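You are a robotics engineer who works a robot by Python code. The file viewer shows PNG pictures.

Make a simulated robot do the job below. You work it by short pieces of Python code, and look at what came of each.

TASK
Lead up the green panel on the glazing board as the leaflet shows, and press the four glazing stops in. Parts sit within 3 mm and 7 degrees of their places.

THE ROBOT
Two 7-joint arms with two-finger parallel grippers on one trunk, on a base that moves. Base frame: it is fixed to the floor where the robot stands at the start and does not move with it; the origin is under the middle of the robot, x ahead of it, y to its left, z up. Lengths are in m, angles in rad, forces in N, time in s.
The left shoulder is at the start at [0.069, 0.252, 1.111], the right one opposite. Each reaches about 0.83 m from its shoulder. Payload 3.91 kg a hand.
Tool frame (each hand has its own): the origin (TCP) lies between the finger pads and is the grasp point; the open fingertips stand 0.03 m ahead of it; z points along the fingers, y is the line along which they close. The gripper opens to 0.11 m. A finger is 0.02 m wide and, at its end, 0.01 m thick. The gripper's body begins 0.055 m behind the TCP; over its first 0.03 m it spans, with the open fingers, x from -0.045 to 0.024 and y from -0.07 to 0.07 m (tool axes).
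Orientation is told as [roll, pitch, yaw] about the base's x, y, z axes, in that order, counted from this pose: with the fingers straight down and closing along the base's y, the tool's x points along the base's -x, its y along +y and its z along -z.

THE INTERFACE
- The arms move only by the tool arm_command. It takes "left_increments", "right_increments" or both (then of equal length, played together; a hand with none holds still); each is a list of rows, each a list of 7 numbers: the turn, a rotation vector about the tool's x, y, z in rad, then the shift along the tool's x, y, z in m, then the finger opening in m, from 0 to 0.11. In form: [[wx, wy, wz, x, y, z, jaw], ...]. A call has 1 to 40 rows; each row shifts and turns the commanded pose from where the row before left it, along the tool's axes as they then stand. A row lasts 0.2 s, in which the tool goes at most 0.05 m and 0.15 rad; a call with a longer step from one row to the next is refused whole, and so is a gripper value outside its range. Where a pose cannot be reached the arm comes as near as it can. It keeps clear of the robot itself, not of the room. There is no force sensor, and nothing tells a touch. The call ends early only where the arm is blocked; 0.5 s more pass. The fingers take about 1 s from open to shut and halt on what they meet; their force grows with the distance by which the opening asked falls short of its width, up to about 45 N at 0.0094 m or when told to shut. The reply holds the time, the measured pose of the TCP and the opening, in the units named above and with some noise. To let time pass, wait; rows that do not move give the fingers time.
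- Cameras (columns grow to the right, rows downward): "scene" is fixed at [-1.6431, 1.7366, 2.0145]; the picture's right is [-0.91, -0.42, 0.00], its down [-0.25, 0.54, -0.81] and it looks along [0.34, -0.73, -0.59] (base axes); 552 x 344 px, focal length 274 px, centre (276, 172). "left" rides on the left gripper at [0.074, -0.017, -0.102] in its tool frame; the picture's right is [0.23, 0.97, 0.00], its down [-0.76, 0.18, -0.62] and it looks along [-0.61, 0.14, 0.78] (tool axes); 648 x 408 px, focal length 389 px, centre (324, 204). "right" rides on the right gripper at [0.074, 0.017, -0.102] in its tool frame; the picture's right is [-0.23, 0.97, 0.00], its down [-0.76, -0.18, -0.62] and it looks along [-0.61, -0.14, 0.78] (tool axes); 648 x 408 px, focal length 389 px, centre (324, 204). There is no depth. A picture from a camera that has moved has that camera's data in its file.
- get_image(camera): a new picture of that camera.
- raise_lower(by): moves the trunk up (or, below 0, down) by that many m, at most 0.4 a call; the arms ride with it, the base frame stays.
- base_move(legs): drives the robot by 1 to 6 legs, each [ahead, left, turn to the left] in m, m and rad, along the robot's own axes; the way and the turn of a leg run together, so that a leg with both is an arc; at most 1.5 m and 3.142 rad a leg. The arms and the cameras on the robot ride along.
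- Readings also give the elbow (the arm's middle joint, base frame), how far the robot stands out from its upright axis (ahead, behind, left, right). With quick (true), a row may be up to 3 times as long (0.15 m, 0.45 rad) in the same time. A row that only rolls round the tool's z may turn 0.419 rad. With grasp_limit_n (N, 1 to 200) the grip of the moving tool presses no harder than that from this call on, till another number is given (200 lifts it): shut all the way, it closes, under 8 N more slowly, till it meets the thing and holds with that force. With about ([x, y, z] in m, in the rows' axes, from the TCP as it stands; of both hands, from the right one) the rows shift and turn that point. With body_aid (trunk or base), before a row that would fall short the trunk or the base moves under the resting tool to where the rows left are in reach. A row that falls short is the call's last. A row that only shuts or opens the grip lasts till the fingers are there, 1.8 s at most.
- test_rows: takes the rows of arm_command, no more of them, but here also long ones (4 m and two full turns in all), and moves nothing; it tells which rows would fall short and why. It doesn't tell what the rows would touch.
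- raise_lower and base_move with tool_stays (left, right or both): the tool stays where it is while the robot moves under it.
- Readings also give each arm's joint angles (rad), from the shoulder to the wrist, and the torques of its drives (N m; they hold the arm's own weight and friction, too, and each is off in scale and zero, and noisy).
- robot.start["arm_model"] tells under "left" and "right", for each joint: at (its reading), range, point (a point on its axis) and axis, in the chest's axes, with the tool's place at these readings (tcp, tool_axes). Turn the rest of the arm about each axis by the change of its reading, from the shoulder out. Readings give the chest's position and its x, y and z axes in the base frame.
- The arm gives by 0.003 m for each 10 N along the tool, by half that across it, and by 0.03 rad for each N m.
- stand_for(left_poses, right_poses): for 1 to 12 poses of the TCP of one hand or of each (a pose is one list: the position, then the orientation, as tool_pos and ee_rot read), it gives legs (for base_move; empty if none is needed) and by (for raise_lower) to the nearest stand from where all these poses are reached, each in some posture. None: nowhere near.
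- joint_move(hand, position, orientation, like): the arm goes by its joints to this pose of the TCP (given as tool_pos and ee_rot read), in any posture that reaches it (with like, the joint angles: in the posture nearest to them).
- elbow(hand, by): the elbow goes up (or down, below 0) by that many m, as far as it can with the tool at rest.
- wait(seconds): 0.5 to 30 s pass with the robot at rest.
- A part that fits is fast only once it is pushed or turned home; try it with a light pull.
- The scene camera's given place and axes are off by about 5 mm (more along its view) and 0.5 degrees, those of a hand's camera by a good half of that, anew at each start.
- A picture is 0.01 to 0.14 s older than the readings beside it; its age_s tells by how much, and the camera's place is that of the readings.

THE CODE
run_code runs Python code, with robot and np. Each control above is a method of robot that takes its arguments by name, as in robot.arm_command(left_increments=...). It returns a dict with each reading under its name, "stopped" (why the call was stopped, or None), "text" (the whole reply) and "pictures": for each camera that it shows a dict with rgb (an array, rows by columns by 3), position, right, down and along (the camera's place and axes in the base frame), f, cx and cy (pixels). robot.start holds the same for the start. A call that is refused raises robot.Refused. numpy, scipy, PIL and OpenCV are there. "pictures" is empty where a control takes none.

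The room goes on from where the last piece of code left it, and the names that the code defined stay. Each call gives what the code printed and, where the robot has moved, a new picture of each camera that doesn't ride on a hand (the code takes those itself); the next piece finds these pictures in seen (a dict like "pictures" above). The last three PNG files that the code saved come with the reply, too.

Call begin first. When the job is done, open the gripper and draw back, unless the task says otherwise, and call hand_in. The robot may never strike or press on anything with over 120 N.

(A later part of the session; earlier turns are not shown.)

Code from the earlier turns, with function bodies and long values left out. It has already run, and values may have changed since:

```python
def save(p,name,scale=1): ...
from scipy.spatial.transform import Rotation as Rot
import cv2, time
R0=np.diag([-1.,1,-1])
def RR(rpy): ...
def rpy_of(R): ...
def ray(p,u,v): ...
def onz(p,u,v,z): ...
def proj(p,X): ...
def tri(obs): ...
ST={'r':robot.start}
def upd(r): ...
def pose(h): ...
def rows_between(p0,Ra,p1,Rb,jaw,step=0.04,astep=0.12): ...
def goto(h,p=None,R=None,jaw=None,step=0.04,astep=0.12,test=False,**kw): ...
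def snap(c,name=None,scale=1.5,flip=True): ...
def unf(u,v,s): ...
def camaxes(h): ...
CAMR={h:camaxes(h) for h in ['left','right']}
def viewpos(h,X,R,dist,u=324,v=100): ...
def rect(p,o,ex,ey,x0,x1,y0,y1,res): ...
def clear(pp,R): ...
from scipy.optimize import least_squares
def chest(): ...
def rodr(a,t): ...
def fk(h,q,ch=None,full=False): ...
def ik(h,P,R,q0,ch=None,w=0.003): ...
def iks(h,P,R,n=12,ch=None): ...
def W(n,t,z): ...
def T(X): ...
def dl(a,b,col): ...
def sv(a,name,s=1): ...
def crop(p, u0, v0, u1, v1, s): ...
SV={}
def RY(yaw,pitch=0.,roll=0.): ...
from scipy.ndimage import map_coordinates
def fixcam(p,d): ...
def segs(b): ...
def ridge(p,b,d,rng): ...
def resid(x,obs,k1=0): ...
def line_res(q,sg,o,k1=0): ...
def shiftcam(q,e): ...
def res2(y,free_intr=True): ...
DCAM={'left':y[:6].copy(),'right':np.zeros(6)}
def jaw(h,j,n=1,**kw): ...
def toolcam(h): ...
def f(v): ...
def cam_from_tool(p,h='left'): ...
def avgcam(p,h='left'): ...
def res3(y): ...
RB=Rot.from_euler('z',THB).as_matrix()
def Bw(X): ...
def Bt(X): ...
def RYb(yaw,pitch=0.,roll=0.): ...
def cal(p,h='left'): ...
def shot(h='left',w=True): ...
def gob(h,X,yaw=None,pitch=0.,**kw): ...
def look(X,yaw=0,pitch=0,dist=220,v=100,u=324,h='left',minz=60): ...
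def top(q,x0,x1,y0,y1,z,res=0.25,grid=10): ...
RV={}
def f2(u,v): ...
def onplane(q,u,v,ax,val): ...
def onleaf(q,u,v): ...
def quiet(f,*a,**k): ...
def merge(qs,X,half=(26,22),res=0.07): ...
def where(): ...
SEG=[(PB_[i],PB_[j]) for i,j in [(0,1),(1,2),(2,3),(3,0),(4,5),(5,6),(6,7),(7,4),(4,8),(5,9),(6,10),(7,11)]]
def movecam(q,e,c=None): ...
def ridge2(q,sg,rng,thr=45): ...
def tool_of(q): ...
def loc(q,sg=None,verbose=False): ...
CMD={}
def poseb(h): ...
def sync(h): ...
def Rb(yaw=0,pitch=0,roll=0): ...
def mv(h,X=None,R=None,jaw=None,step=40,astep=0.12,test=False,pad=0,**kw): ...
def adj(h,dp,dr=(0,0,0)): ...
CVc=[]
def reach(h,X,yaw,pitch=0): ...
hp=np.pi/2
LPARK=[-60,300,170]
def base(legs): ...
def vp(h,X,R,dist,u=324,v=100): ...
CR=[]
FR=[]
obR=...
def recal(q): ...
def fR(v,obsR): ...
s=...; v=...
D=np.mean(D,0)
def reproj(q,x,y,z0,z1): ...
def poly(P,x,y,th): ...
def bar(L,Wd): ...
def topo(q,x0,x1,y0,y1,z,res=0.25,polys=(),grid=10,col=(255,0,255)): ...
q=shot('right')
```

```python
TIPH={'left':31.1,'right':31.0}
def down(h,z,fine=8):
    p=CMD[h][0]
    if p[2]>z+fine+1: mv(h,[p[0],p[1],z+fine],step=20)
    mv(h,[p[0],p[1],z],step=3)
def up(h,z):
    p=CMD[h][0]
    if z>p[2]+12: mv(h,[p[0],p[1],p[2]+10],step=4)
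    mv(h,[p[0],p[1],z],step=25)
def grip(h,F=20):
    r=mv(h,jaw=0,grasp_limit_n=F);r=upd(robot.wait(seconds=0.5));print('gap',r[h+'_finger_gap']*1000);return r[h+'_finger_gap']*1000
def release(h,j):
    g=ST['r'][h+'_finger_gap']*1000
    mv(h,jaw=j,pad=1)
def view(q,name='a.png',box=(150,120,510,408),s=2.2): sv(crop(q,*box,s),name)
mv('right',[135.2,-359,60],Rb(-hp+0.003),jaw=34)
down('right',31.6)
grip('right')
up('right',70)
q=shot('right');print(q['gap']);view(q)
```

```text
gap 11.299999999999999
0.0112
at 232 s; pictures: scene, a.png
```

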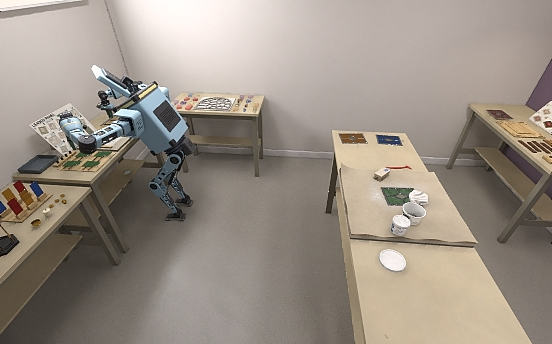

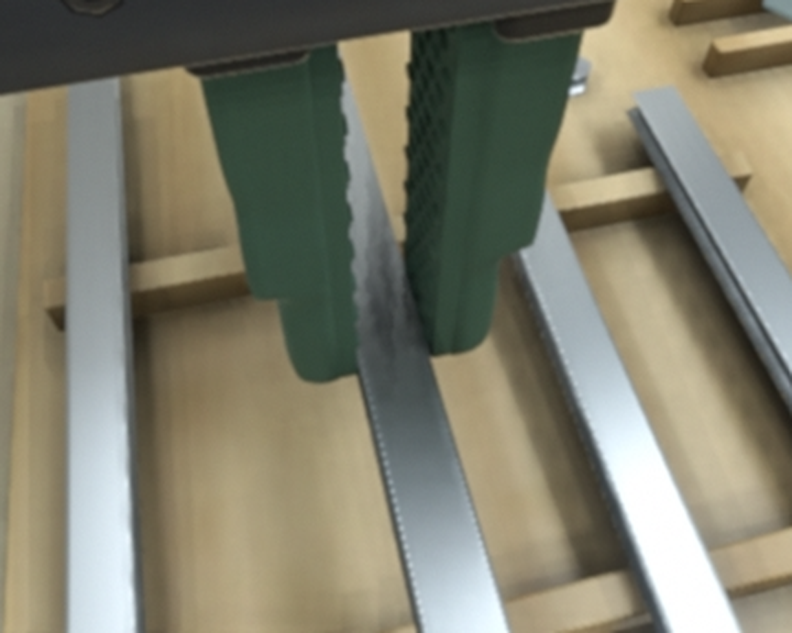

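```python
mv('right',[20,-300,100],step=25)
mv('right',[-3,-120,100],Rb(0),step=25,astep=0.1)
mv('right',[-3,54,60],step=25)
down('right',31.6)
q=loc(shot('right'),verbose=True)
release('right',19)
up('right',60)
mv('right',jaw=100)
mv('right',[0,10,120],Rb(0))
q=loc(shot('right'),verbose=True)
sv(topo(q,-30,135,20,100,7.5,0.25,[poly(bar(236,12),-3,54,0)]),'a.png')
```

```text
loc n 96 corr [0.66 0.06 0.24] [ 0.9 -0.5 -0.9] tcp [-3.28 55.03 36.07] rpy [ 0.0047 -0.0049 -0.0015]
loc n 184 corr [-0.04  0.06 -0.09] [-0.3  1.5  0.5] tcp [ -0.7   10.79 118.87] rpy [-0.0045 -0.0018 -0.0016]
at 246 s; pictures: scene, a.png
```

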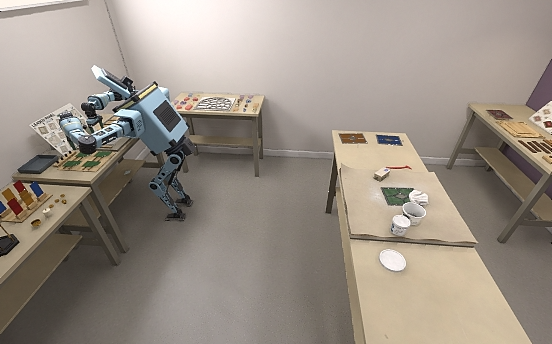

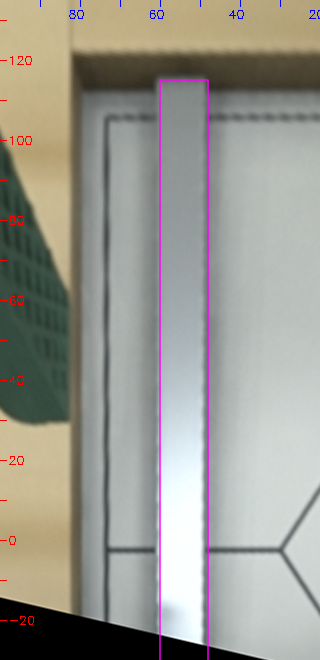

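```python
def rep(h,sg=None):
    q=loc(shot(h),sg);print('cmd',CMD[h][0].round(1),'n',q['n'],'tcp',q['tcp'].round(2),'drot',(Rot.from_matrix(q['R']@CMD[h][1].T).as_rotvec()*1000).round(1),'gap',round(q['gap']*1000,1),'tq',np.round(ST['r'][h+'_joint torques'],1));return q
mv('right',[-3,54,60],jaw=19,pad=3)
for z in (45,39,36,33):
    mv('right',[-3,54,z],step=3);q=rep('right')
print(ST['r']['right_joint angles'])
view(q)
```

```text
cmd [-3. 54. 45.] n 93 tcp [-3.85 54.3  43.56] drot [-0.6 -2.7 -2.9] gap 32.8 tq [11.9 -1.2 10.2 -0.5 -0.   0.   0.4]
cmd [-3. 54. 39.] n 95 tcp [-3.43 54.31 38.36] drot [-0.7 -3.1 -2.7] gap 18.5 tq [12.5 -0.6 10.2 -0.5  0.  -0.   0.3]
cmd [-3. 54. 36.] n 92 tcp [-3.45 54.33 35.46] drot [-0.1 -3.  -2.6] gap 18.5 tq [12.  -1.5 10.7 -0.8  0.   0.   0.3]
cmd [-3. 54. 33.] n 91 tcp [-3.5  54.35 32.3 ] drot [-0.6 -3.3 -2.4] gap 18.5 tq [12.7 -1.2 10.4 -0.   0.   0.   0.3]
[2.072, -0.22, -1.674, 1.283, -1.546, 1.475, -1.644]
at 253 s; pictures: scene, a.png
```

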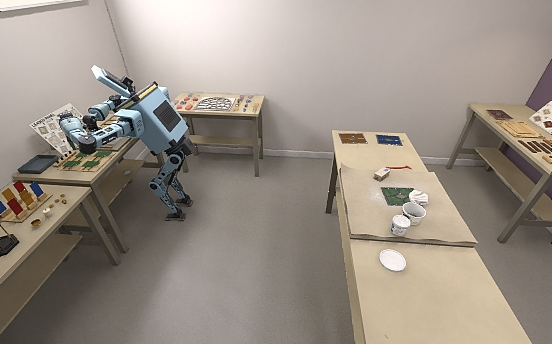

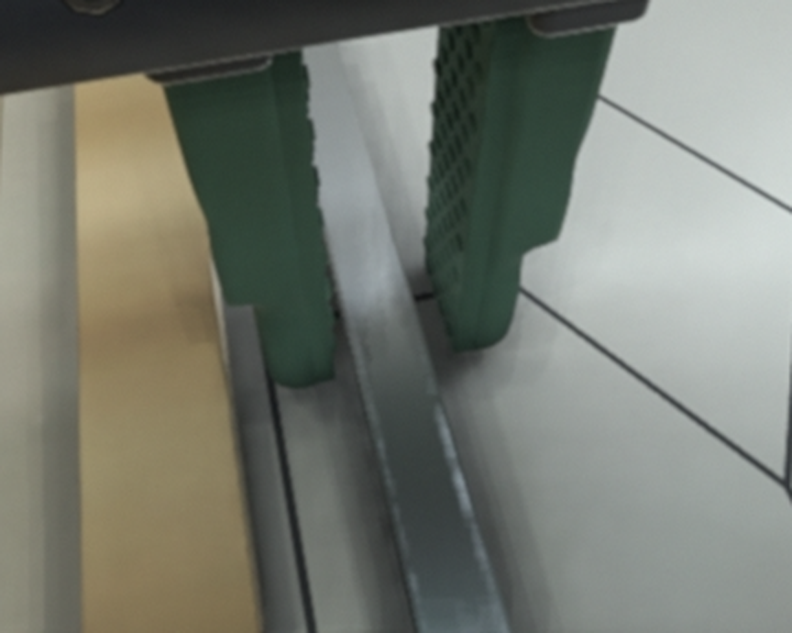

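```python
mv('right',[-3,54,32.2],step=3);q=rep('right')
grip('right');qa=rep('right')
mv('right',[-3,54,50],step=4);qb=rep('right')
mv('right',[-0.5,54,36],step=4);qc=rep('right')
mv('right',[-0.5,54,32.2],step=2);qd=rep('right')
sv(np.hstack([crop(x,230,180,430,408,2.4) for x in (qa,qb,qd)]),'a.png')
```

```text
cmd [-3.  54.  32.2] n 90 tcp [-3.47 54.36 31.33] drot [-0.6 -2.9 -2.8] gap 18.5 tq [12.4 -0.9 10.4 -0.4  0.  -0.1  0.3]
gap 11.1
cmd [-3.  54.  32.2] n 92 tcp [-3.49 54.38 31.34] drot [-0.9 -2.8 -2.6] gap 11.1 tq [12.  -1.9 10.1 -0.7  0.   0.1  0.4]
cmd [-3. 54. 50.] n 108 tcp [-3.38 54.75 49.34] drot [-0.9 -3.2 -2.5] gap 11.1 tq [12.  -1.2 10.5 -0.5 -0.1 -0.   0.3]
cmd [-0.5 54.  36. ] n 95 tcp [-1.02 54.75 35.19] drot [-0.8 -3.1 -2.3] gap 11.1 tq [13.1 -1.  10.7 -0.6  0.  -0.   0.4]
cmd [-0.5 54.  32.2] n 92 tcp [-0.97 54.69 31.36] drot [-1.  -2.8 -2.6] gap 11.1 tq [12.8 -1.5 10.3 -0.7  0.   0.   0.4]
at 261 s; pictures: scene, a.png
```

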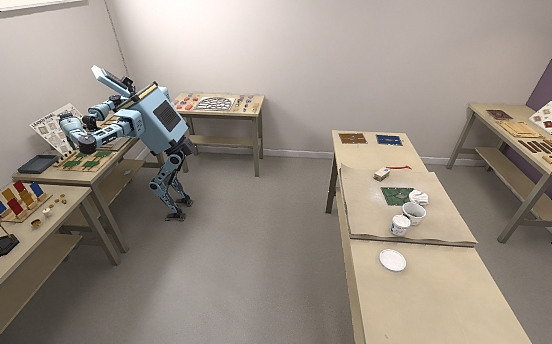

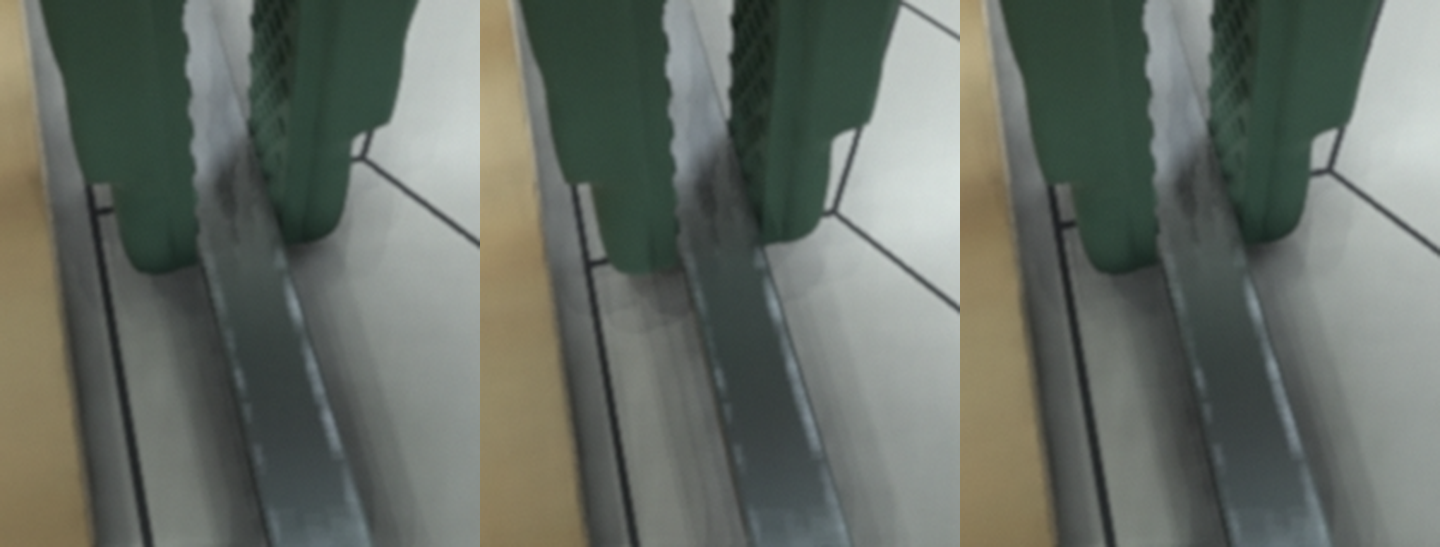

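```python
def tune(h,sg=None,rot=True):
    X,R=CMD[h];q=rep(h,sg)
    if q['n']>=15:
        adj(h,q['tcp']-X,Rot.from_matrix(q['R']@R.T).as_rotvec()*1000 if rot else (0,0,0));mv(h,X,R)
    return q
def setjaw(h,j,F=None):
    kw={} if F is None else {'grasp_limit_n':F}
    r=mv(h,jaw=j,**kw)
    for i in range(4):
        if abs(r[h+'_finger_gap']*1000-j)<1.2: break
        r=upd(robot.wait(seconds=0.5))
    return r[h+'_finger_gap']*1000
setjaw('right',19)
up('right',70)
setjaw('right',90)
mv('right',[0,32,60],Rb(-hp))
mv('right',[0,32,40],step=10);tune('right')
down('right',32.3)
mv('right',[0,55,32.3],step=3);rep('right')
mv('right',[0,59,32.3],step=1);rep('right')
mv('right',[0,60.5,32.3],step=1);rep('right')
mv('right',[0,52,32.3],step=3)
up('right',100)
mv('right',[20,20,110],Rb(0));setjaw('right',110)
q=rep('right')
sv(topo(q,0,135,20,100,7.5,0.25,[poly(bar(236,12),0,75,0)]),'a.png')
```

```text
cmd [ 0. 32. 40.] n 161 tcp [-0.26 33.19 39.42] drot [-3.2  1.5  3.6] gap 89.3 tq [12.2 -0.8 10.9 -0.8 -0.  -0.1  0.4]
cmd [ 0.  55.  32.3] n 106 tcp [-0.02 54.56 31.63] drot [ 4.8 -2.7 -5.3] gap 89.3 tq [12.5 -0.9 10.7 -0.7 -0.  -0.1  0.4]
cmd [ 0.  59.  32.3] n 98 tcp [-0.14 58.03 31.74] drot [ 3.1 -2.5 -5.7] gap 89.3 tq [12.7 -1.  10.6 -0.5  0.  -0.1  0.4]
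cmd [ 0.  60.5 32.3] n 101 tcp [ 0.76 59.35 31.81] drot [ 1.6 -2.4 -2.9] gap 89.2 tq [12.1 -2.2 10.4 -0.3  0.1 -0.7  0.5]
cmd [ 20.  20. 110.] n 131 tcp [ 19.78  19.8  109.78] drot [ 2.7  0.9 -2.4] gap 109.6 tq [12.7 -0.  10.8 -1.2  0.  -0.1  0.4]
at 282 s; pictures: scene, a.png
```

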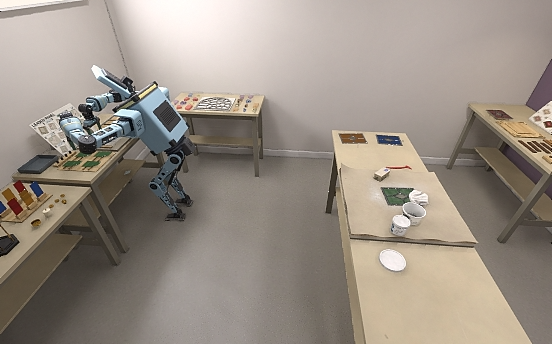

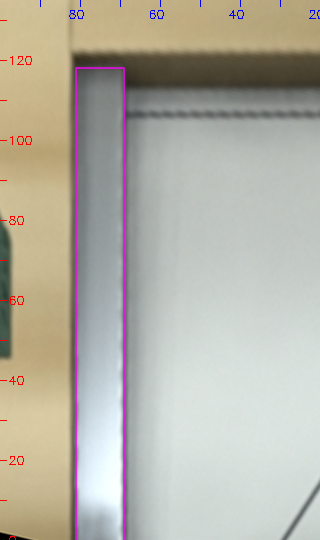

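```python
adj('right',[0,-0.2,-0.4],[2.5,-1,-3])
def lookb(h,X,yaw=0,pitch=0,dist=220,v=100,u=324,minz=55):
    R=Rb(yaw,pitch);P=vp(h,X,R,dist,u,v);assert P[2]>minz,P
    t=mv(h,P,R,test=True)
    if 'every row' not in t: raise RuntimeError(t[:300])
    mv(h,P,R);return shot(h)
mv('right',[20,-200,120],Rb(0))
qa=lookb('right',[70,-300,0],0,-0.1,190,v=110)
qb=lookb('right',[70,-300,0],-hp,-0.1,190,v=110)
qc=lookb('right',[70,-300,0],-np.pi,-0.1,190,v=110)
sv(np.hstack([top(x,20,120,-330,-220,5,0.22) for x in (qa,qb,qc)]),'a.png')
for x in (qa,qb,qc): print(x['position'])
```

```text
[ -25.1012 -282.113   161.7477]
[  87.9056 -206.5919  161.6296]
[ 163.8125 -317.3925  160.9811]
at 292 s; pictures: scene, a.png
```

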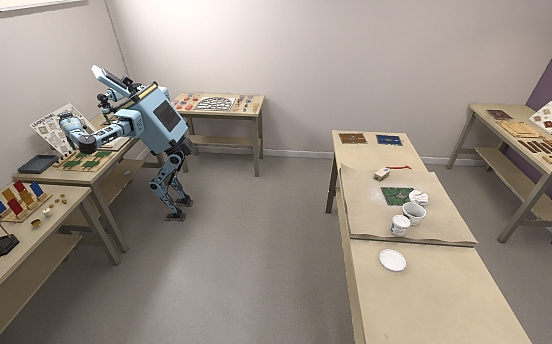

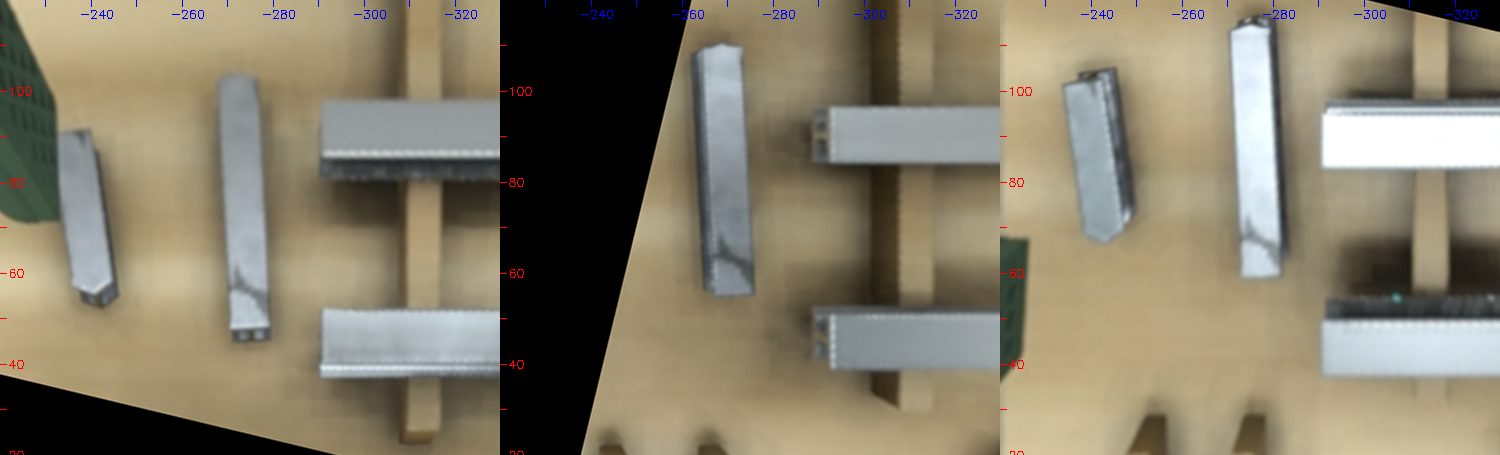

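```python
def rd(h):
    p,R=poseb(h);print('cmd',CMD[h][0].round(1),'read-cmd',(p-CMD[h][0]).round(1),'gap',round(ST['r'][h+'_finger_gap']*1000,1),'tq',np.round(ST['r'][h+'_joint torques'],1))
mv('right',[90.7,-359.4,80],Rb(-hp+0.005));setjaw('right',28)
down('right',50);rd('right')
down('right',30.3);rd('right');qa=shot('right')
grip('right');rd('right');qb=shot('right')
up('right',70);rd('right');qc=shot('right')
for x in (qa,qb,qc): print(tool_of(x)[0].round(1))
sv(np.hstack([crop(x,230,180,430,408,2.4) for x in (qa,qb,qc)]),'a.png')
```

```text
cmd [  90.7 -359.4   50. ] read-cmd [-0.7  1.4 -1.6] gap 28.4 tq [11.9 -1.1 11.   0.3  0.  -0.1  0.4]
cmd [  90.7 -359.4   30.3] read-cmd [-1.6  0.8 -1.6] gap 28.4 tq [12.3 -1.  11.2  0.1 -0.  -0.   0.4]
gap 11.700000000000001
cmd [  90.7 -359.4   30.3] read-cmd [-1.7  0.9 -1.6] gap 11.7 tq [12.7 -1.1 11.4  0.   0.  -0.   0.4]
cmd [  90.7 -359.4   70. ] read-cmd [-1.5 -0.1 -1. ] gap 11.7 tq [12.8 -1.5 11.6  0.2 -0.   0.1  0.4]
[  89.7 -359.3   29.3]
[  89.7 -359.3   29.3]
[  88.9 -359.6   69.4]
at 309 s; pictures: scene, a.png
```

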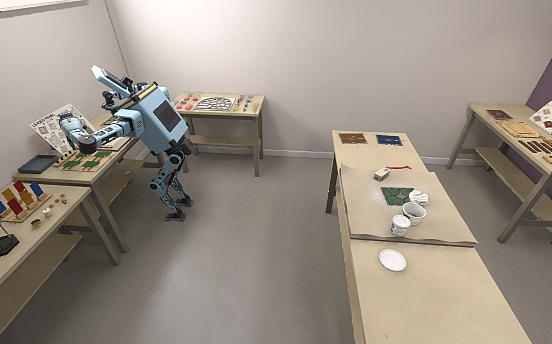

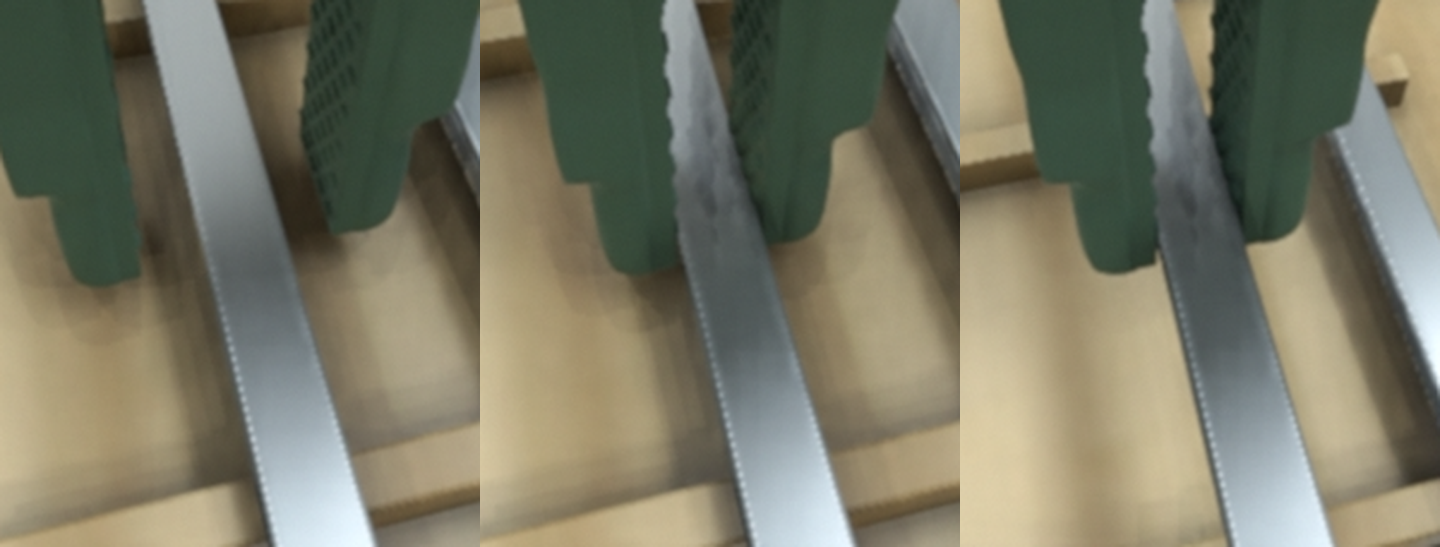

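```python
adj('right',[-0.7,0.2,-0.7])
mv('right',[60,-200,90],Rb(-hp),step=30)
print(mv('right',[90,-3,34],test=True))
mv('right',[90,-3,70],step=30)
down('right',42);tune('right',rot=False)
for z in (36,33,31.4):
    mv('right',[90,-3,z],step=3);q=rep('right')
```

```text
every row is in reach
cmd [90. -3. 42.] n 149 tcp [91.69 -3.83 41.53] drot [ 0.1 -2.5 -6.3] gap 11.7 tq [14.3 -1.1  9.4 -0.   0.  -0.1  0.4]
cmd [90. -3. 36.] n 130 tcp [89.66 -3.06 35.91] drot [ 0.5 -2.5 -6.3] gap 11.7 tq [14.4 -1.6  9.1  0.3  0.  -0.2  0.4]
cmd [90. -3. 33.] n 98 tcp [89.65 -3.14 32.69] drot [ 0.7 -1.2 -6.6] gap 11.7 tq [14.3 -2.   9.2  0.4 -0.  -0.1  0.4]
cmd [90.  -3.  31.4] n 98 tcp [89.61 -3.07 31.21] drot [ 0.6 -1.3 -6.5] gap 11.7 tq [14.2 -1.4  9.2  0.4 -0.1 -0.   0.3]
at 319 s; pictures: scene
```

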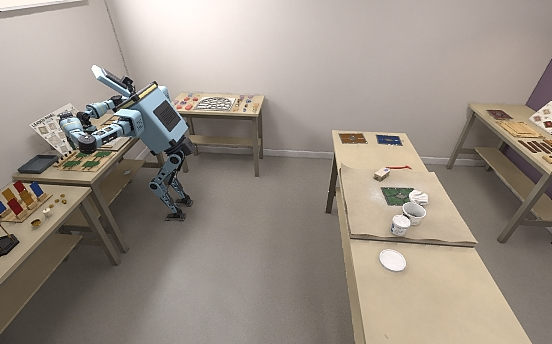

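```python
adj('right',[0,0,0],[0,-1,-4])
mv('right',[90,-0.3,31.7],Rb(-hp),step=2)
setjaw('right',19)
up('right',65)
setjaw('right',80)
mv('right',[68,0,55],Rb(0))
mv('right',[68,0,40],step=10);tune('right',rot=False)
down('right',32.5)
mv('right',[92,0,32.5],step=3);rep('right')
mv('right',[96,0,32.5],step=1);rep('right')
mv('right',[97.5,0,32.5],step=1);rep('right')
mv('right',[88,0,32.5],step=3)
up('right',100)
mv('right',[-40,-300,150],step=40)
mv('left',[-40,60,150],Rb());setjaw('left',110)
mv('left',[40,15,110]);q=tune('left');q=rep('left')
sv(topo(q,70,135,-90,100,7.5,0.2,[poly(bar(236,12),0,75,0),poly(bar(137,12),112,0,hp)]),'a.png')
```

```text
cmd [68.  0. 40.] n 61 tcp [68.08  0.21 39.79] drot [-1.7 -2.1 -2.8] gap 80.4 tq [13.6 -1.3  9.7  0.3 -0.   0.   0.4]
cmd [92.   0.  32.5] n 42 tcp [91.53 -0.65 32.64] drot [-1.7 -3.7 -2.4] gap 80.4 tq [14.1 -1.2  9.6  0.3 -0.  -0.   0.4]
cmd [96.   0.  32.5] n 47 tcp [97.94 -0.57 32.84] drot [-0.7 -3.8 -2.5] gap 80.4 tq [14.3 -1.9  9.2  0.5  0.  -0.   0.4]
cmd [97.5  0.  32.5] n 50 tcp [98.14 -0.52 32.93] drot [-1.3 -1.6 -0.4] gap 80.5 tq [14.4 -1.7  9.6 -1.6 -0.3 -0.4  0.4]
cmd [ 40.  15. 110.] n 83 tcp [ 30.43   4.56 115.44] drot [ 77.5 -24.    1.6] gap 109.8 tq [15.5  0.6  6.4 -0.5  0.  -0.1 -0. ]
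cmd [ 40.  15. 110.] n 87 tcp [ 42.17  13.68 113.98] drot [15.9 16.9  2.9] gap 109.8 tq [16.2 -0.2  6.8 -0.1  0.1 -0.   0. ]
at 344 s; pictures: scene, a.png
```

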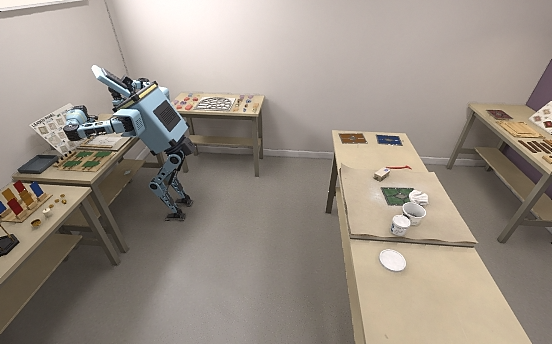

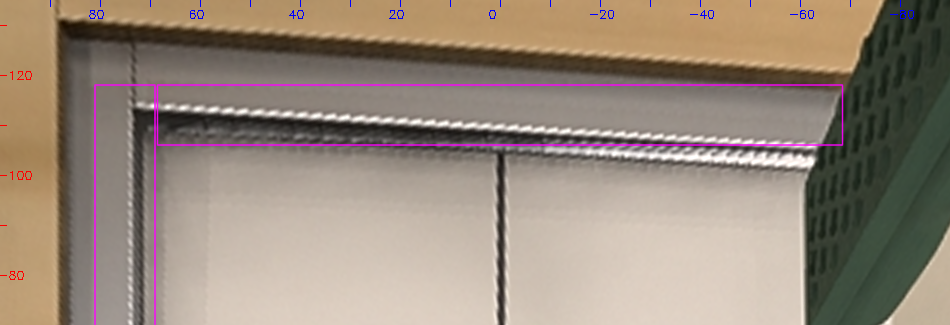

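```python
def hole_uv(q,X,rad=3.2,search=2.5):
    a=rect(q,np.array([X[0],X[1],0.]),np.array([1.,0,0]),np.array([0,1.,0]),-8,8,-8,8,0.1).astype(float)[...,0]
    uv=proj(q,np.array([[X[0]+i,X[1]+j,0] for i in(-6,6) for j in (-6,6)]))
    if (np.array([*X[:2],0])-q['position'])@q['along']<50 or uv.min()<1 or uv[:,0].max()>647 or uv[:,1].max()>407: return None
    bg=np.percentile(a,70);lo=np.percentile(a,3)
    if bg<90 or lo>bg*0.6: return None
    n,lab,st,ce=cv2.connectedComponentsWithStats((a<(bg+lo)/2).astype(np.uint8))
    for i in range(1,n):
        c=np.array([(ce[i][0]+.5)*0.1-8,8-(ce[i][1]+.5)*0.1])
        if np.linalg.norm(c)<search and abs(st[i,4]*0.01/(np.pi*rad**2)-1)<0.25 and abs(st[i,2]-st[i,3])<8: return proj(q,[X[0]+c[0],X[1]+c[1],0]),c,np.sqrt(st[i,4]*0.01/np.pi)
    return None
HOLES=np.array([(65,-90),(-65,-90),(-127,40),(-127,-40)],float)
CRc=[loc(recal(q)) for q in CR]
SVl=[]
for k in ('board','leads','leads2'):
    q=cal(SV[k]);q['hand']='left';SVl.append(loc(q))
for i,Hh in enumerate(HOLES):
    o=[hole_uv(q,Hh,search=4) for q in CVc+CRc+SVl];o=np.array([[*(x[1]+Hh),x[2]] for x in o if x is not None]);print(Hh,len(o),o.mean(0) if len(o) else None,o.std(0) if len(o) else None)
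```

```text
[ 65. -90.] 8 [ 65.0984 -89.8293   3.0058] [0.0444 0.0361 0.1172]
[-65. -90.] 14 [-65.0207 -89.8496   2.9899] [0.0346 0.0579 0.1394]
[-127.   40.] 4 [-126.8343   40.0839    3.0789] [0.0316 0.0301 0.1085]
[-127.  -40.] 4 [-126.8629  -40.0062    3.0659] [0.0511 0.0434 0.0983]
at 344 s; pictures: none, as the robot has not moved
```

```python
HOLES=np.array([(65.05,-89.85,0),(-65.05,-89.85,0),(-126.85,40,0),(-126.85,-40,0)],float)
FREE=[1,2,4,5,6,7,8,9,10,11]
def freesegs():
    out=[]
    for i in FREE:
        A,B=SEG[i];A=A.copy();B=B.copy()
        for P in (A,B):
            P[0]=min(P[0],98);P[1]=min(P[1],61)
        out.append((A,B))
    return out
def loc(q,sg=None,verbose=False,rng0=5):
    sg=freesegs() if sg is None else sg;e=np.zeros(6);c=tool_of(q)[0];n=0;nh=0
    for rng in (rng0,2):
        qq=movecam(q,e,c)
        o=ridge2(qq,sg,rng,45 if q['hand']=='left' else 30) if len(sg) else np.zeros((0,3));n=len(o)
        hs=[(Hh,hole_uv(qq,Hh)) for Hh in HOLES];hs=[(Hh,x[0]) for Hh,x in hs if x is not None];nh=len(hs)
        if n<4 and not nh: break
        def f(e):
            qq=movecam(q,e,c)
            return np.concatenate([line_res(qq,sg,o)/0.4 if n else [],*[(proj(qq,Hh)-u)/0.15 for Hh,u in hs]])
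        for it in range(4):
            r=f(e);w=1/np.sqrt(1+(r/(1.5 if it else 8))**2)
            e=least_squares(lambda e:np.r_[f(e)*w,e[:3]/0.55,e[3:]/0.0015],e,x_scale=[1,1,1,.003,.003,.003]).x
    if np.abs(e[:3]).max()>2.5 or np.abs(e[3:]).max()>0.008: print('loc rejected',e);e=e*0;n=0;nh=0
    q2=movecam(q,e,c);q2['tcp'],q2['R']=tool_of(q2);q2['n']=n+10*nh;q2['corr']=e
    if verbose: print('loc n',n,nh,'corr',e[:3].round(2),(e[3:]*1000).round(1),'tcp',q2['tcp'].round(2),'rpy',rpy_of(q2['R']).round(4))
    return q2
sync('left')
D=[]
for X in [(0,0,100),(10,-10,80),(0,10,60),(30,15,110)]:
    mv('left',X,Rb());q=loc(shot(),verbose=True);D.append(np.r_[q['tcp']-X,Rot.from_matrix(q['R']@Rb().T).as_rotvec()*1000])
D=np.mean(D,0);print(D);adj('left',D[:3],D[3:])
sv(topo(q,70,135,-90,100,7.5,0.2,[poly(bar(236,12),0,75,0),poly(bar(137,12),112,0,hp)]),'a.png')
```

```text
loc n 119 0 corr [ 0.08  0.26 -0.27] [ 1.3 -0.2 -2.3] tcp [-0.37 -0.82 99.84] rpy [ 0.0018 -0.0004 -0.0019]
loc n 128 0 corr [ 0.3  -1.03 -1.19] [ 0.3 -0.1 -1.6] tcp [  9.31 -11.17  79.24] rpy [ 0.0025 -0.0005 -0.0018]
loc n 116 0 corr [-0.1   0.32  0.81] [-0.  -0.1 -1. ] tcp [-0.17  8.68 58.86] rpy [ 0.0032 -0.0007 -0.0016]
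loc n 70 1 corr [-0.28 -0.19 -0.43] [ 0.5  0.5 -0.8] tcp [ 29.95  13.78 108.84] rpy [ 0.0019 -0.0004 -0.0026]
[-0.3178 -1.1339 -0.8035  2.3563 -0.494  -1.9775]
at 349 s; pictures: scene, a.png
```

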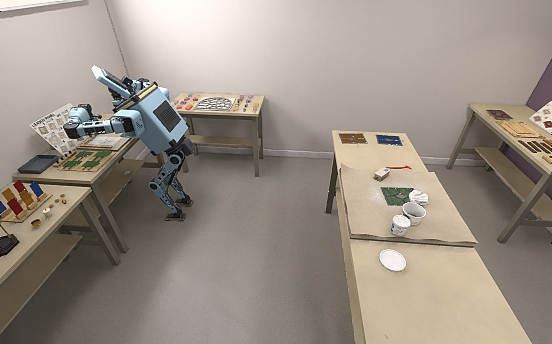

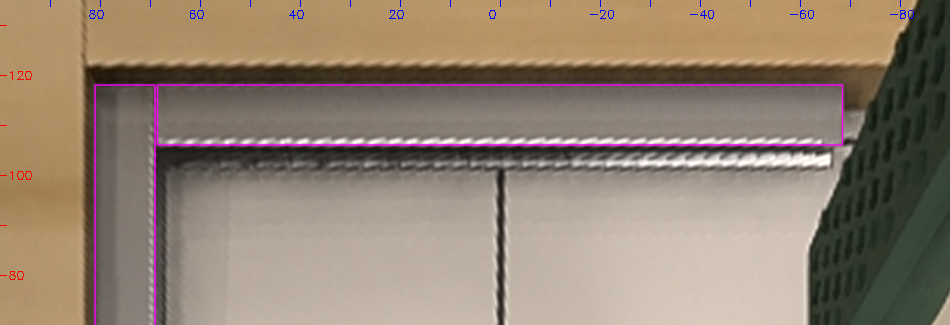

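```python
HO=np.array([-20.,-68,210])
RL_h=Rb(0,0,-hp);RR_h=Rb(0,0,hp)
mv('left',[-40,120,210],Rb())
mv('right',[-40,-300,210],Rb())
print(mv('left',HO,RL_h,test=True));print(mv('right',HO+[25,-53.5,0],RR_h,test=True))
for h,P,R in(('left',HO,RL_h),('right',HO+[25,-53.5,0],RR_h)):
    q_,e,m=ik(h,Bw(P),RB@R,np.array(ST['r'][h+'_joint angles']));print(h,q_.round(2),e,m,Bt(fk(h,q_,full=True)[2][3]).round())
mv('left',[20,210,130],Rb())
PANE=np.array([(54.5,36),(54.5,-36),(-54.5,-36),(-54.5,6.7),(-9.5,36)])  # as in the rack
qa=lookb('left',[27,210,3],0,0.1,230,v=105)
sv(topo(qa,-35,90,165,255,3,0.2,[poly(PANE,26.8,210.3,0)]),'a.png')
```

```text
every row is in reach
every row is in reach
left [ 1.17  0.62 -0.62  2.15  1.9  -0.77  0.91] 4.747886624735167e-05 0.36387703038385677 [-178.  336.   54.]
right [ 1.19  0.54 -0.59  2.04 -1.23  0.85 -2.29] 1.1376991241283776e-05 0.4736255356861818 [-172. -506.   49.]
at 353 s; pictures: scene, a.png
```

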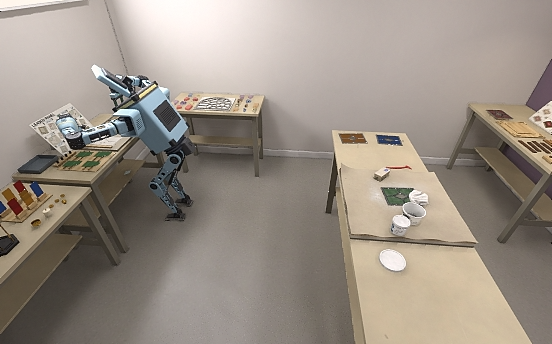

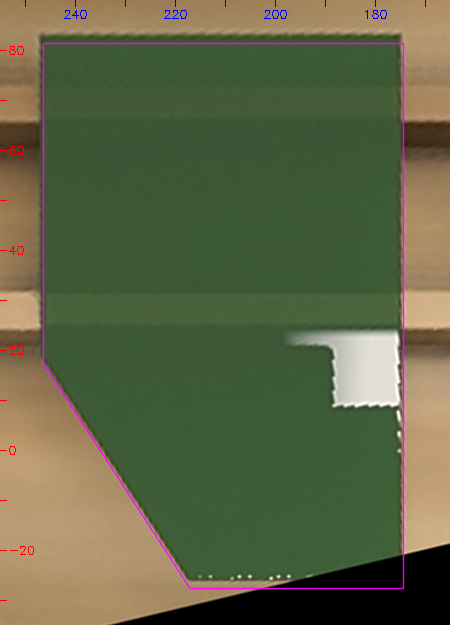

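```python
HO=np.array([-20.,-68,260])
def elb(): print('elbows',Bt(ST['r']['left_elbow']).round(),Bt(ST['r']['right_elbow']).round())
def turn(h,X,R,n=4,**kw):
    p0,Ra=CMD[h];rv=Rot.from_matrix(Ra.T@R).as_rotvec();X=np.array(X,float)
    for i in range(1,n+1):
        mv(h,p0+(X-p0)*i/n,Ra@Rot.from_rotvec(rv*i/n).as_matrix(),**kw)
        e=Bt(ST['r'][h+'_elbow'])
        if e[2]<110: raise RuntimeError('elbow low %s'%e)
mv('left',[-20,150,230],Rb());mv('right',[-10,-300,230],Rb())
turn('left',HO+[0,40,0],RL_h);elb();print(ST['r']['left_joint angles'])
turn('right',HO+[-24.5,-110,0],RR_h);elb();print(ST['r']['right_joint angles'])
rd('left');rd('right')
print(mv('left',HO,test=True),mv('right',HO+[-24.5,-53.5,0],test=True))
```

```text
elbows [-176.  406.  158.] [-133. -562.  325.]
[1.489, 0.918, -0.873, 2.169, 2.342, -0.579, 0.716]
elbows [-176.  405.  150.] [-203. -618.  166.]
[1.517, 1.007, -0.894, 2.246, -0.693, 0.555, -2.491]
cmd [-20. -28. 260.] read-cmd [0.3 0.1 0.2] gap 109.8 tq [11.9  3.7  5.7  1.   0.4  0.6 -0. ]
cmd [ -44.5 -178.   260. ] read-cmd [ 0.3 -0.1  0.3] gap 80.5 tq [ 8.4  2.1  9.8  0.8  0.3 -0.8  0.4]
every row is in reach every row is in reach
at 366 s; pictures: scene
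```

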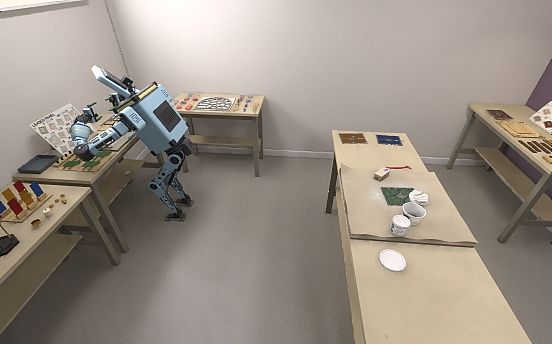

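```python
setjaw('left',72);setjaw('right',72)
mv('left',HO,step=20)
print(mv('right',HO+[-24.5,-53.5,0],test=True,step=10))
mv('right',HO+[-24.5,-70,0],step=15)
print(mv('right',HO+[-24.5,-53.5,0],test=True,step=3))
mv('right',HO+[-24.5,-53.5,0],step=3)
rd('left');rd('right');elb()
def fingers_ov(q,h,gap,box,s):
    im=crop(q,*box,s).copy();p,R=CMD[h]
    for sg in(1,-1):
        P=np.array([[x,sg*(gap/2+0.87),z] for x,z in [(9.6,0),(9.6,30),(-9.6,30),(-9.6,0)]])@R.T+p
        u=(np.array([648,408])-proj(q,P)-box[:2])*s
        cv2.polylines(im,[np.round((u-.5)*16).astype(np.int32)],False,(255,0,255),1,cv2.LINE_AA,4)
    return im
q=shot('left');sv(fingers_ov(q,'right',72,(180,150,500,408),3),'a.png')
```

```text
every row is in reach
every row is in reach
cmd [-20. -68. 260.] read-cmd [ 0.7  0.8 -0.7] gap 71.7 tq [12.6  1.9  5.9  1.   0.3  0.6 -0.1]
cmd [ -44.5 -121.5  260. ] read-cmd [-2.3 -0.   0.1] gap 72.4 tq [ 9.7  0.1 10.   1.2  0.2 -1.   0.4]
elbows [-148.  385.  158.] [-156. -588.  177.]
at 371 s; pictures: scene, a.png
```

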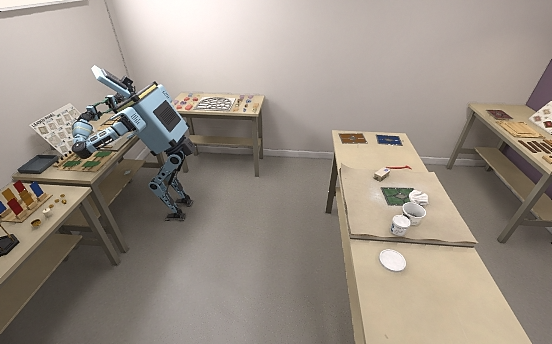

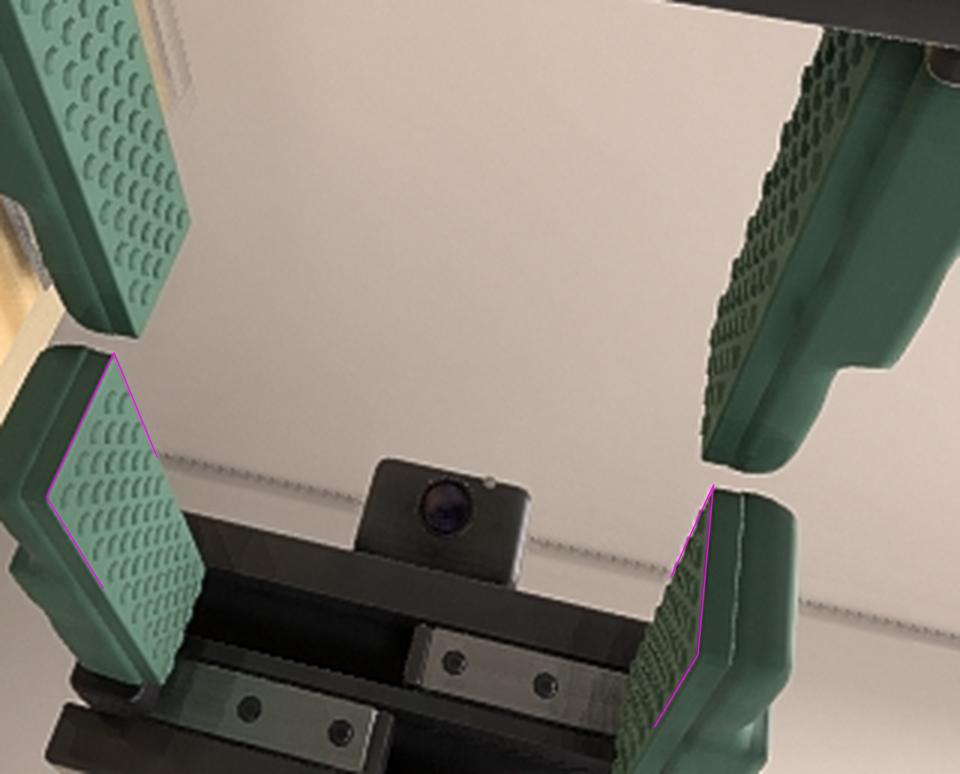

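```python
mv('right',HO+[-24.5,-110,0],step=15)
turn('right',[-20,-300,230],Rb());turn('left',[-20,170,200],Rb());elb()
setjaw('left',110)
def sil_edges(q,P2,z0,t):
    "silhouette edges of a prism: list of (A,B,outward normal2d)"
    out=[];n=len(P2);c=P2.mean(0)
    for i in range(n):
        A,B=P2[i],P2[(i+1)%n];e=(B-A)/np.linalg.norm(B-A);nn=np.array([e[1],-e[0]])
        if nn@(A-c)<0: nn=-nn
        z=z0 if nn@(q['position'][:2]-A)>0 else z0+t
        out.append((np.r_[A,z],np.r_[B,z],np.r_[nn,0]))
    return out
def greenness(rgb):
    a=rgb.astype(float);return -a[...,0]
def edge_pts(q,edges,rng,feat,thr,skip=(),margin=4):
    g=feat(q['rgb']);out=[];ss=np.arange(-rng-3,rng+3.01,0.25)
    for k,(A,B,N) in enumerate(edges):
        if k in skip: continue
        L=np.linalg.norm(B-A)
        for s in np.arange(margin,L-margin+.1,2.5)/L:
            X=A+(B-A)*s;u=proj(q,X);e=proj(q,X+(B-A)*0.01)-u;e/=np.linalg.norm(e);nn=np.array([-e[1],e[0]])
            if nn@(proj(q,X+N)-u)<0: nn=-nn
            if not(6<u[0]<642 and 6<u[1]<402): continue
            w=np.arange(-1,2)[:,None]
            pr=map_coordinates(g,[u[1]+ss*nn[1]+w*e[1]-.5,u[0]+ss*nn[0]+w*e[0]-.5],order=1).mean(0)
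            d=pr[:-8]-pr[8:];i=8+np.argmax(d[8:-8])
            if d[i]<thr: continue
            w=np.clip(d[i-6:i+7]-0.5*d[i],0,None);s0=(w*ss[i-2:i+11]).sum()/w.sum()
            out.append((k,*(u+s0*nn)))
    return np.array(out).reshape(-1,3)
def fitprism(qs,P,x,y,th,z0,t,feat=greenness,thr=25,freez=False,rngs=(7,3),skip=(),margin=4):
    v=np.array([x,y,th,z0],float)
    for rng in rngs:
        ob_=[edge_pts(q,sil_edges(q,poly(P,*v[:3]),v[3],t),rng,feat,thr,skip,margin) for q in qs]
        def f(v): return np.concatenate([line_res(q,[e[:2] for e in sil_edges(q,poly(P,*v[:3]),v[3],t)],o) for q,o in zip(qs,ob_) if len(o)]+[[(v[3]-z0)*(0.01 if freez else 1000),(v[0]-x)*.02,(v[1]-y)*.02]])
        s=least_squares(f,v,loss='cauchy',f_scale=0.6,x_scale=[1,1,0.02,1]);v=s.x
    ks=np.concatenate([o[:,0] for o in ob_]).astype(int);r=s.fun[:-3]
    print('fit',v.round(3),'n/edge',np.bincount(ks,minlength=len(P)),'med res px',[round(float(np.median(r[ks==k])),1) for k in np.unique(ks)])
    return v
qs=[lookb('left',[28,210,3],yaw,0.0,215,v=105) for yaw in (hp,0,-hp)]
vB=fitprism(qs,PANE,28.4,210.6,0,0,3,freez=True)
for q in qs: fitprism([q],PANE,*vB,3)
sv(np.hstack([crop(qs[0],230,190,450,400,3),crop(qs[2],230,190,450,400,3)]),'a.png')
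```

```text
elbows [-175.  421.  289.] [-142. -572.  332.]
fit [ 27.428 210.729   0.003   0.96 ] n/edge [ 78 109  28  57  60] med res px [-0.3, -0.3, -0.3, -0.8, -0.2]
fit [ 27.286 211.102   0.003   0.96 ] n/edge [26 40 14 19 20] med res px [-0.3, -0.2, -0.4, -0.6, -0.6]
fit [ 27.642 210.684   0.004   0.96 ] n/edge [26 32  0 19 19] med res px [-0.2, -0.3, -0.4, -0.2]
fit [ 27.459 210.286   0.001   0.96 ] n/edge [26 37 14 19 20] med res px [-0.3, -0.7, -0.4, -0.3, -0.2]
at 394 s; pictures: scene, a.png
```

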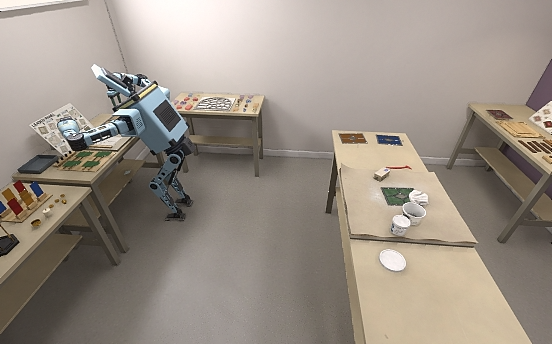

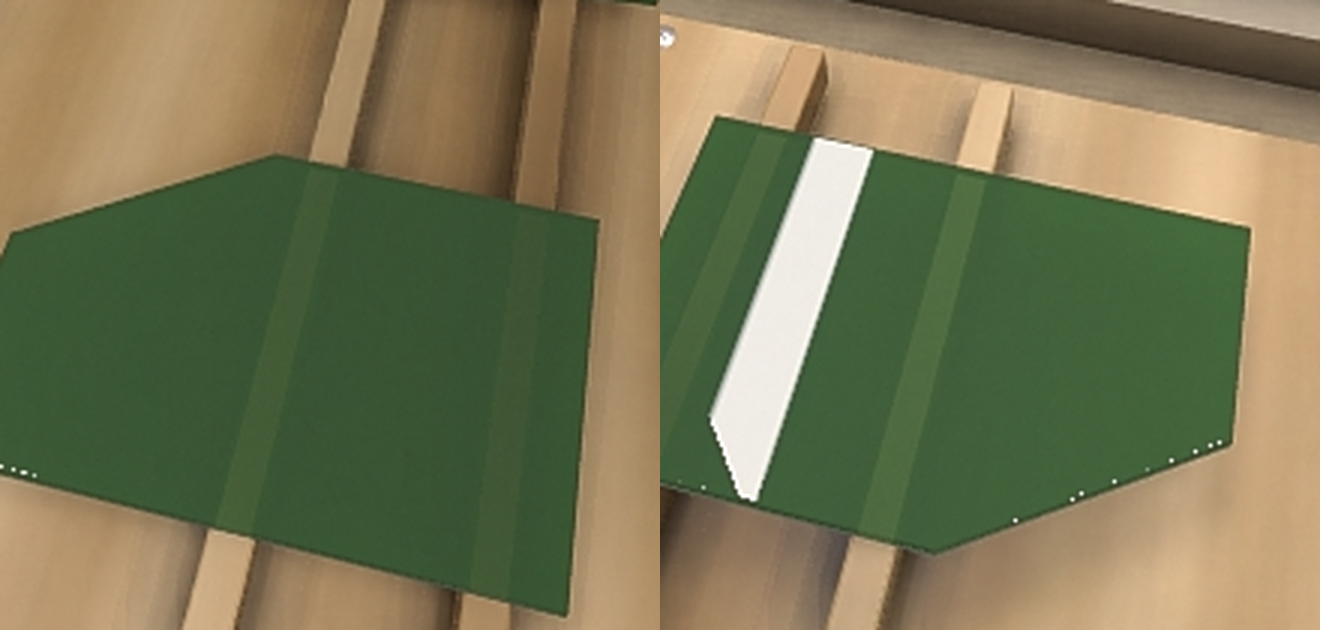

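```python
mv('left',[52,210.7,80],Rb(0.003));setjaw('left',88)
down('left',27.1);rd('left');qa=shot()
grip('left',15);rd('left')
up('left',70);rd('left');qb=shot()
print(tool_of(qa)[0],tool_of(qb)[0])
def intool(q):
    "camera in the tool frame turned z-up (x ahead, y left), mm"
    tc=toolcam(q['hand']);o=dict(q)
    o['position']=R0@tc['position']*1000
    for k in('right','down','along'): o[k]=R0@tc[k]
    return o
vv=fitprism([intool(qb)],PANE,-24.6,0,0,-26.4,3,freez=True)
sv(np.hstack([crop(x,150,130,510,408,1.9) for x in (qa,qb)]),'a.png')
```

```text
cmd [ 52.  210.7  27.1] read-cmd [-0.5 -0.1 -1.5] gap 88.0 tq [13.5  1.7  6.3  0.4 -0.  -0.1 -0.1]
gap 71.8
cmd [ 52.  210.7  27.1] read-cmd [-0.8 -0.4 -1.3] gap 71.8 tq [13.5  1.3  6.4  0.5  0.1 -0.1  0. ]
cmd [ 52.  210.7  70. ] read-cmd [-0.2  0.4 -0.8] gap 71.8 tq [13.6  0.2  6.7 -0.1  0.  -0.2 -0.1]
[ 52.1125 210.8722  25.9986] [ 51.9841 210.4692  69.3283]
fit [-24.099  -0.029  -0.    -26.262] n/edge [ 1 19  0 10 10] med res px [-0.3, -0.0, -0.0, 0.0]
at 405 s; pictures: scene, a.png
```

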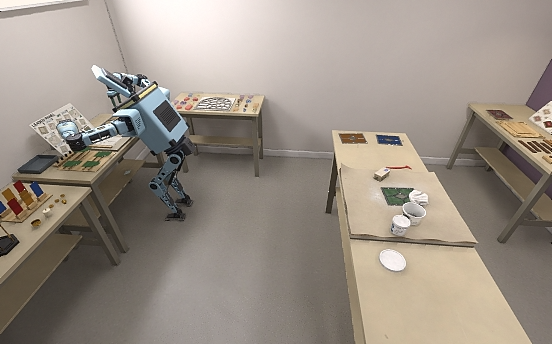

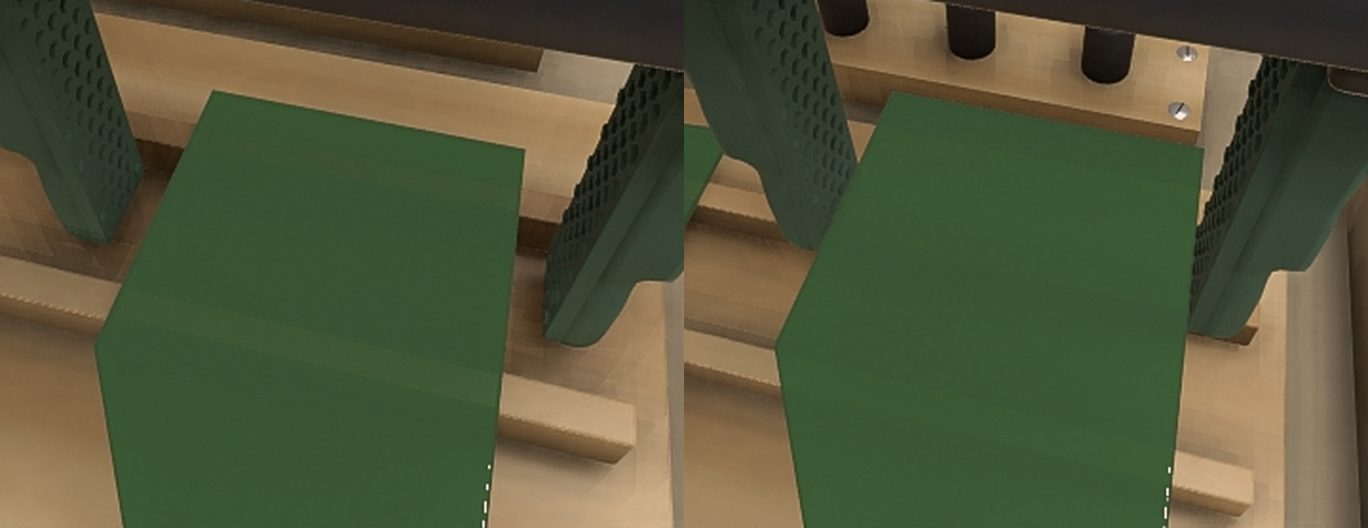

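```python
mv('left',[20,200,150],step=25)
mv('left',[-20,150,230],Rb(),step=30)
turn('left',HO,RL_h,astep=0.1)
setjaw('right',90)
turn('right',HO+[-23.5,-100,0],RR_h);elb()
mv('right',HO+[-23.5,-68,0],step=10);rd('right');rd('left')
q=shot('left');vv=fitprism([intool(q)],PANE,-24.1,0,0,-26.3,3,freez=True,thr=15)
a=fingers_ov(q,'right',90,(150,130,540,408),2)
mv('right',HO+[-23.5,-53,0],step=3);rd('right')
q=shot('left');q2_=shot('right')
sv(np.hstack([fingers_ov(q,'right',90,(150,130,540,408),2),crop(q2_,130,130,500,408,2)]),'a.png')
```

```text
elbows [-144.  384.  158.] [-195. -610.  168.]
cmd [ -43.5 -136.   260. ] read-cmd [-3.6  0.4  1.2] gap 90.3 tq [ 9.2  0.9 10.1  1.5  0.2 -1.1  0.4]
cmd [-20. -68. 260.] read-cmd [ 0.1  1.1 -0.6] gap 71.8 tq [12.9  2.4  6.2  1.5  0.3  0.6 -0.1]
fit [-23.686   0.253  -0.003 -26.865] n/edge [26 29  0  9 22] med res px [-0.0, 0.0, 0.2, -0.0]
cmd [ -43.5 -121.   260. ] read-cmd [-2.7  0.8  0.2] gap 90.3 tq [10.1  0.4 10.   1.2  0.2 -1.1  0.3]
at 422 s; pictures: scene, a.png
```

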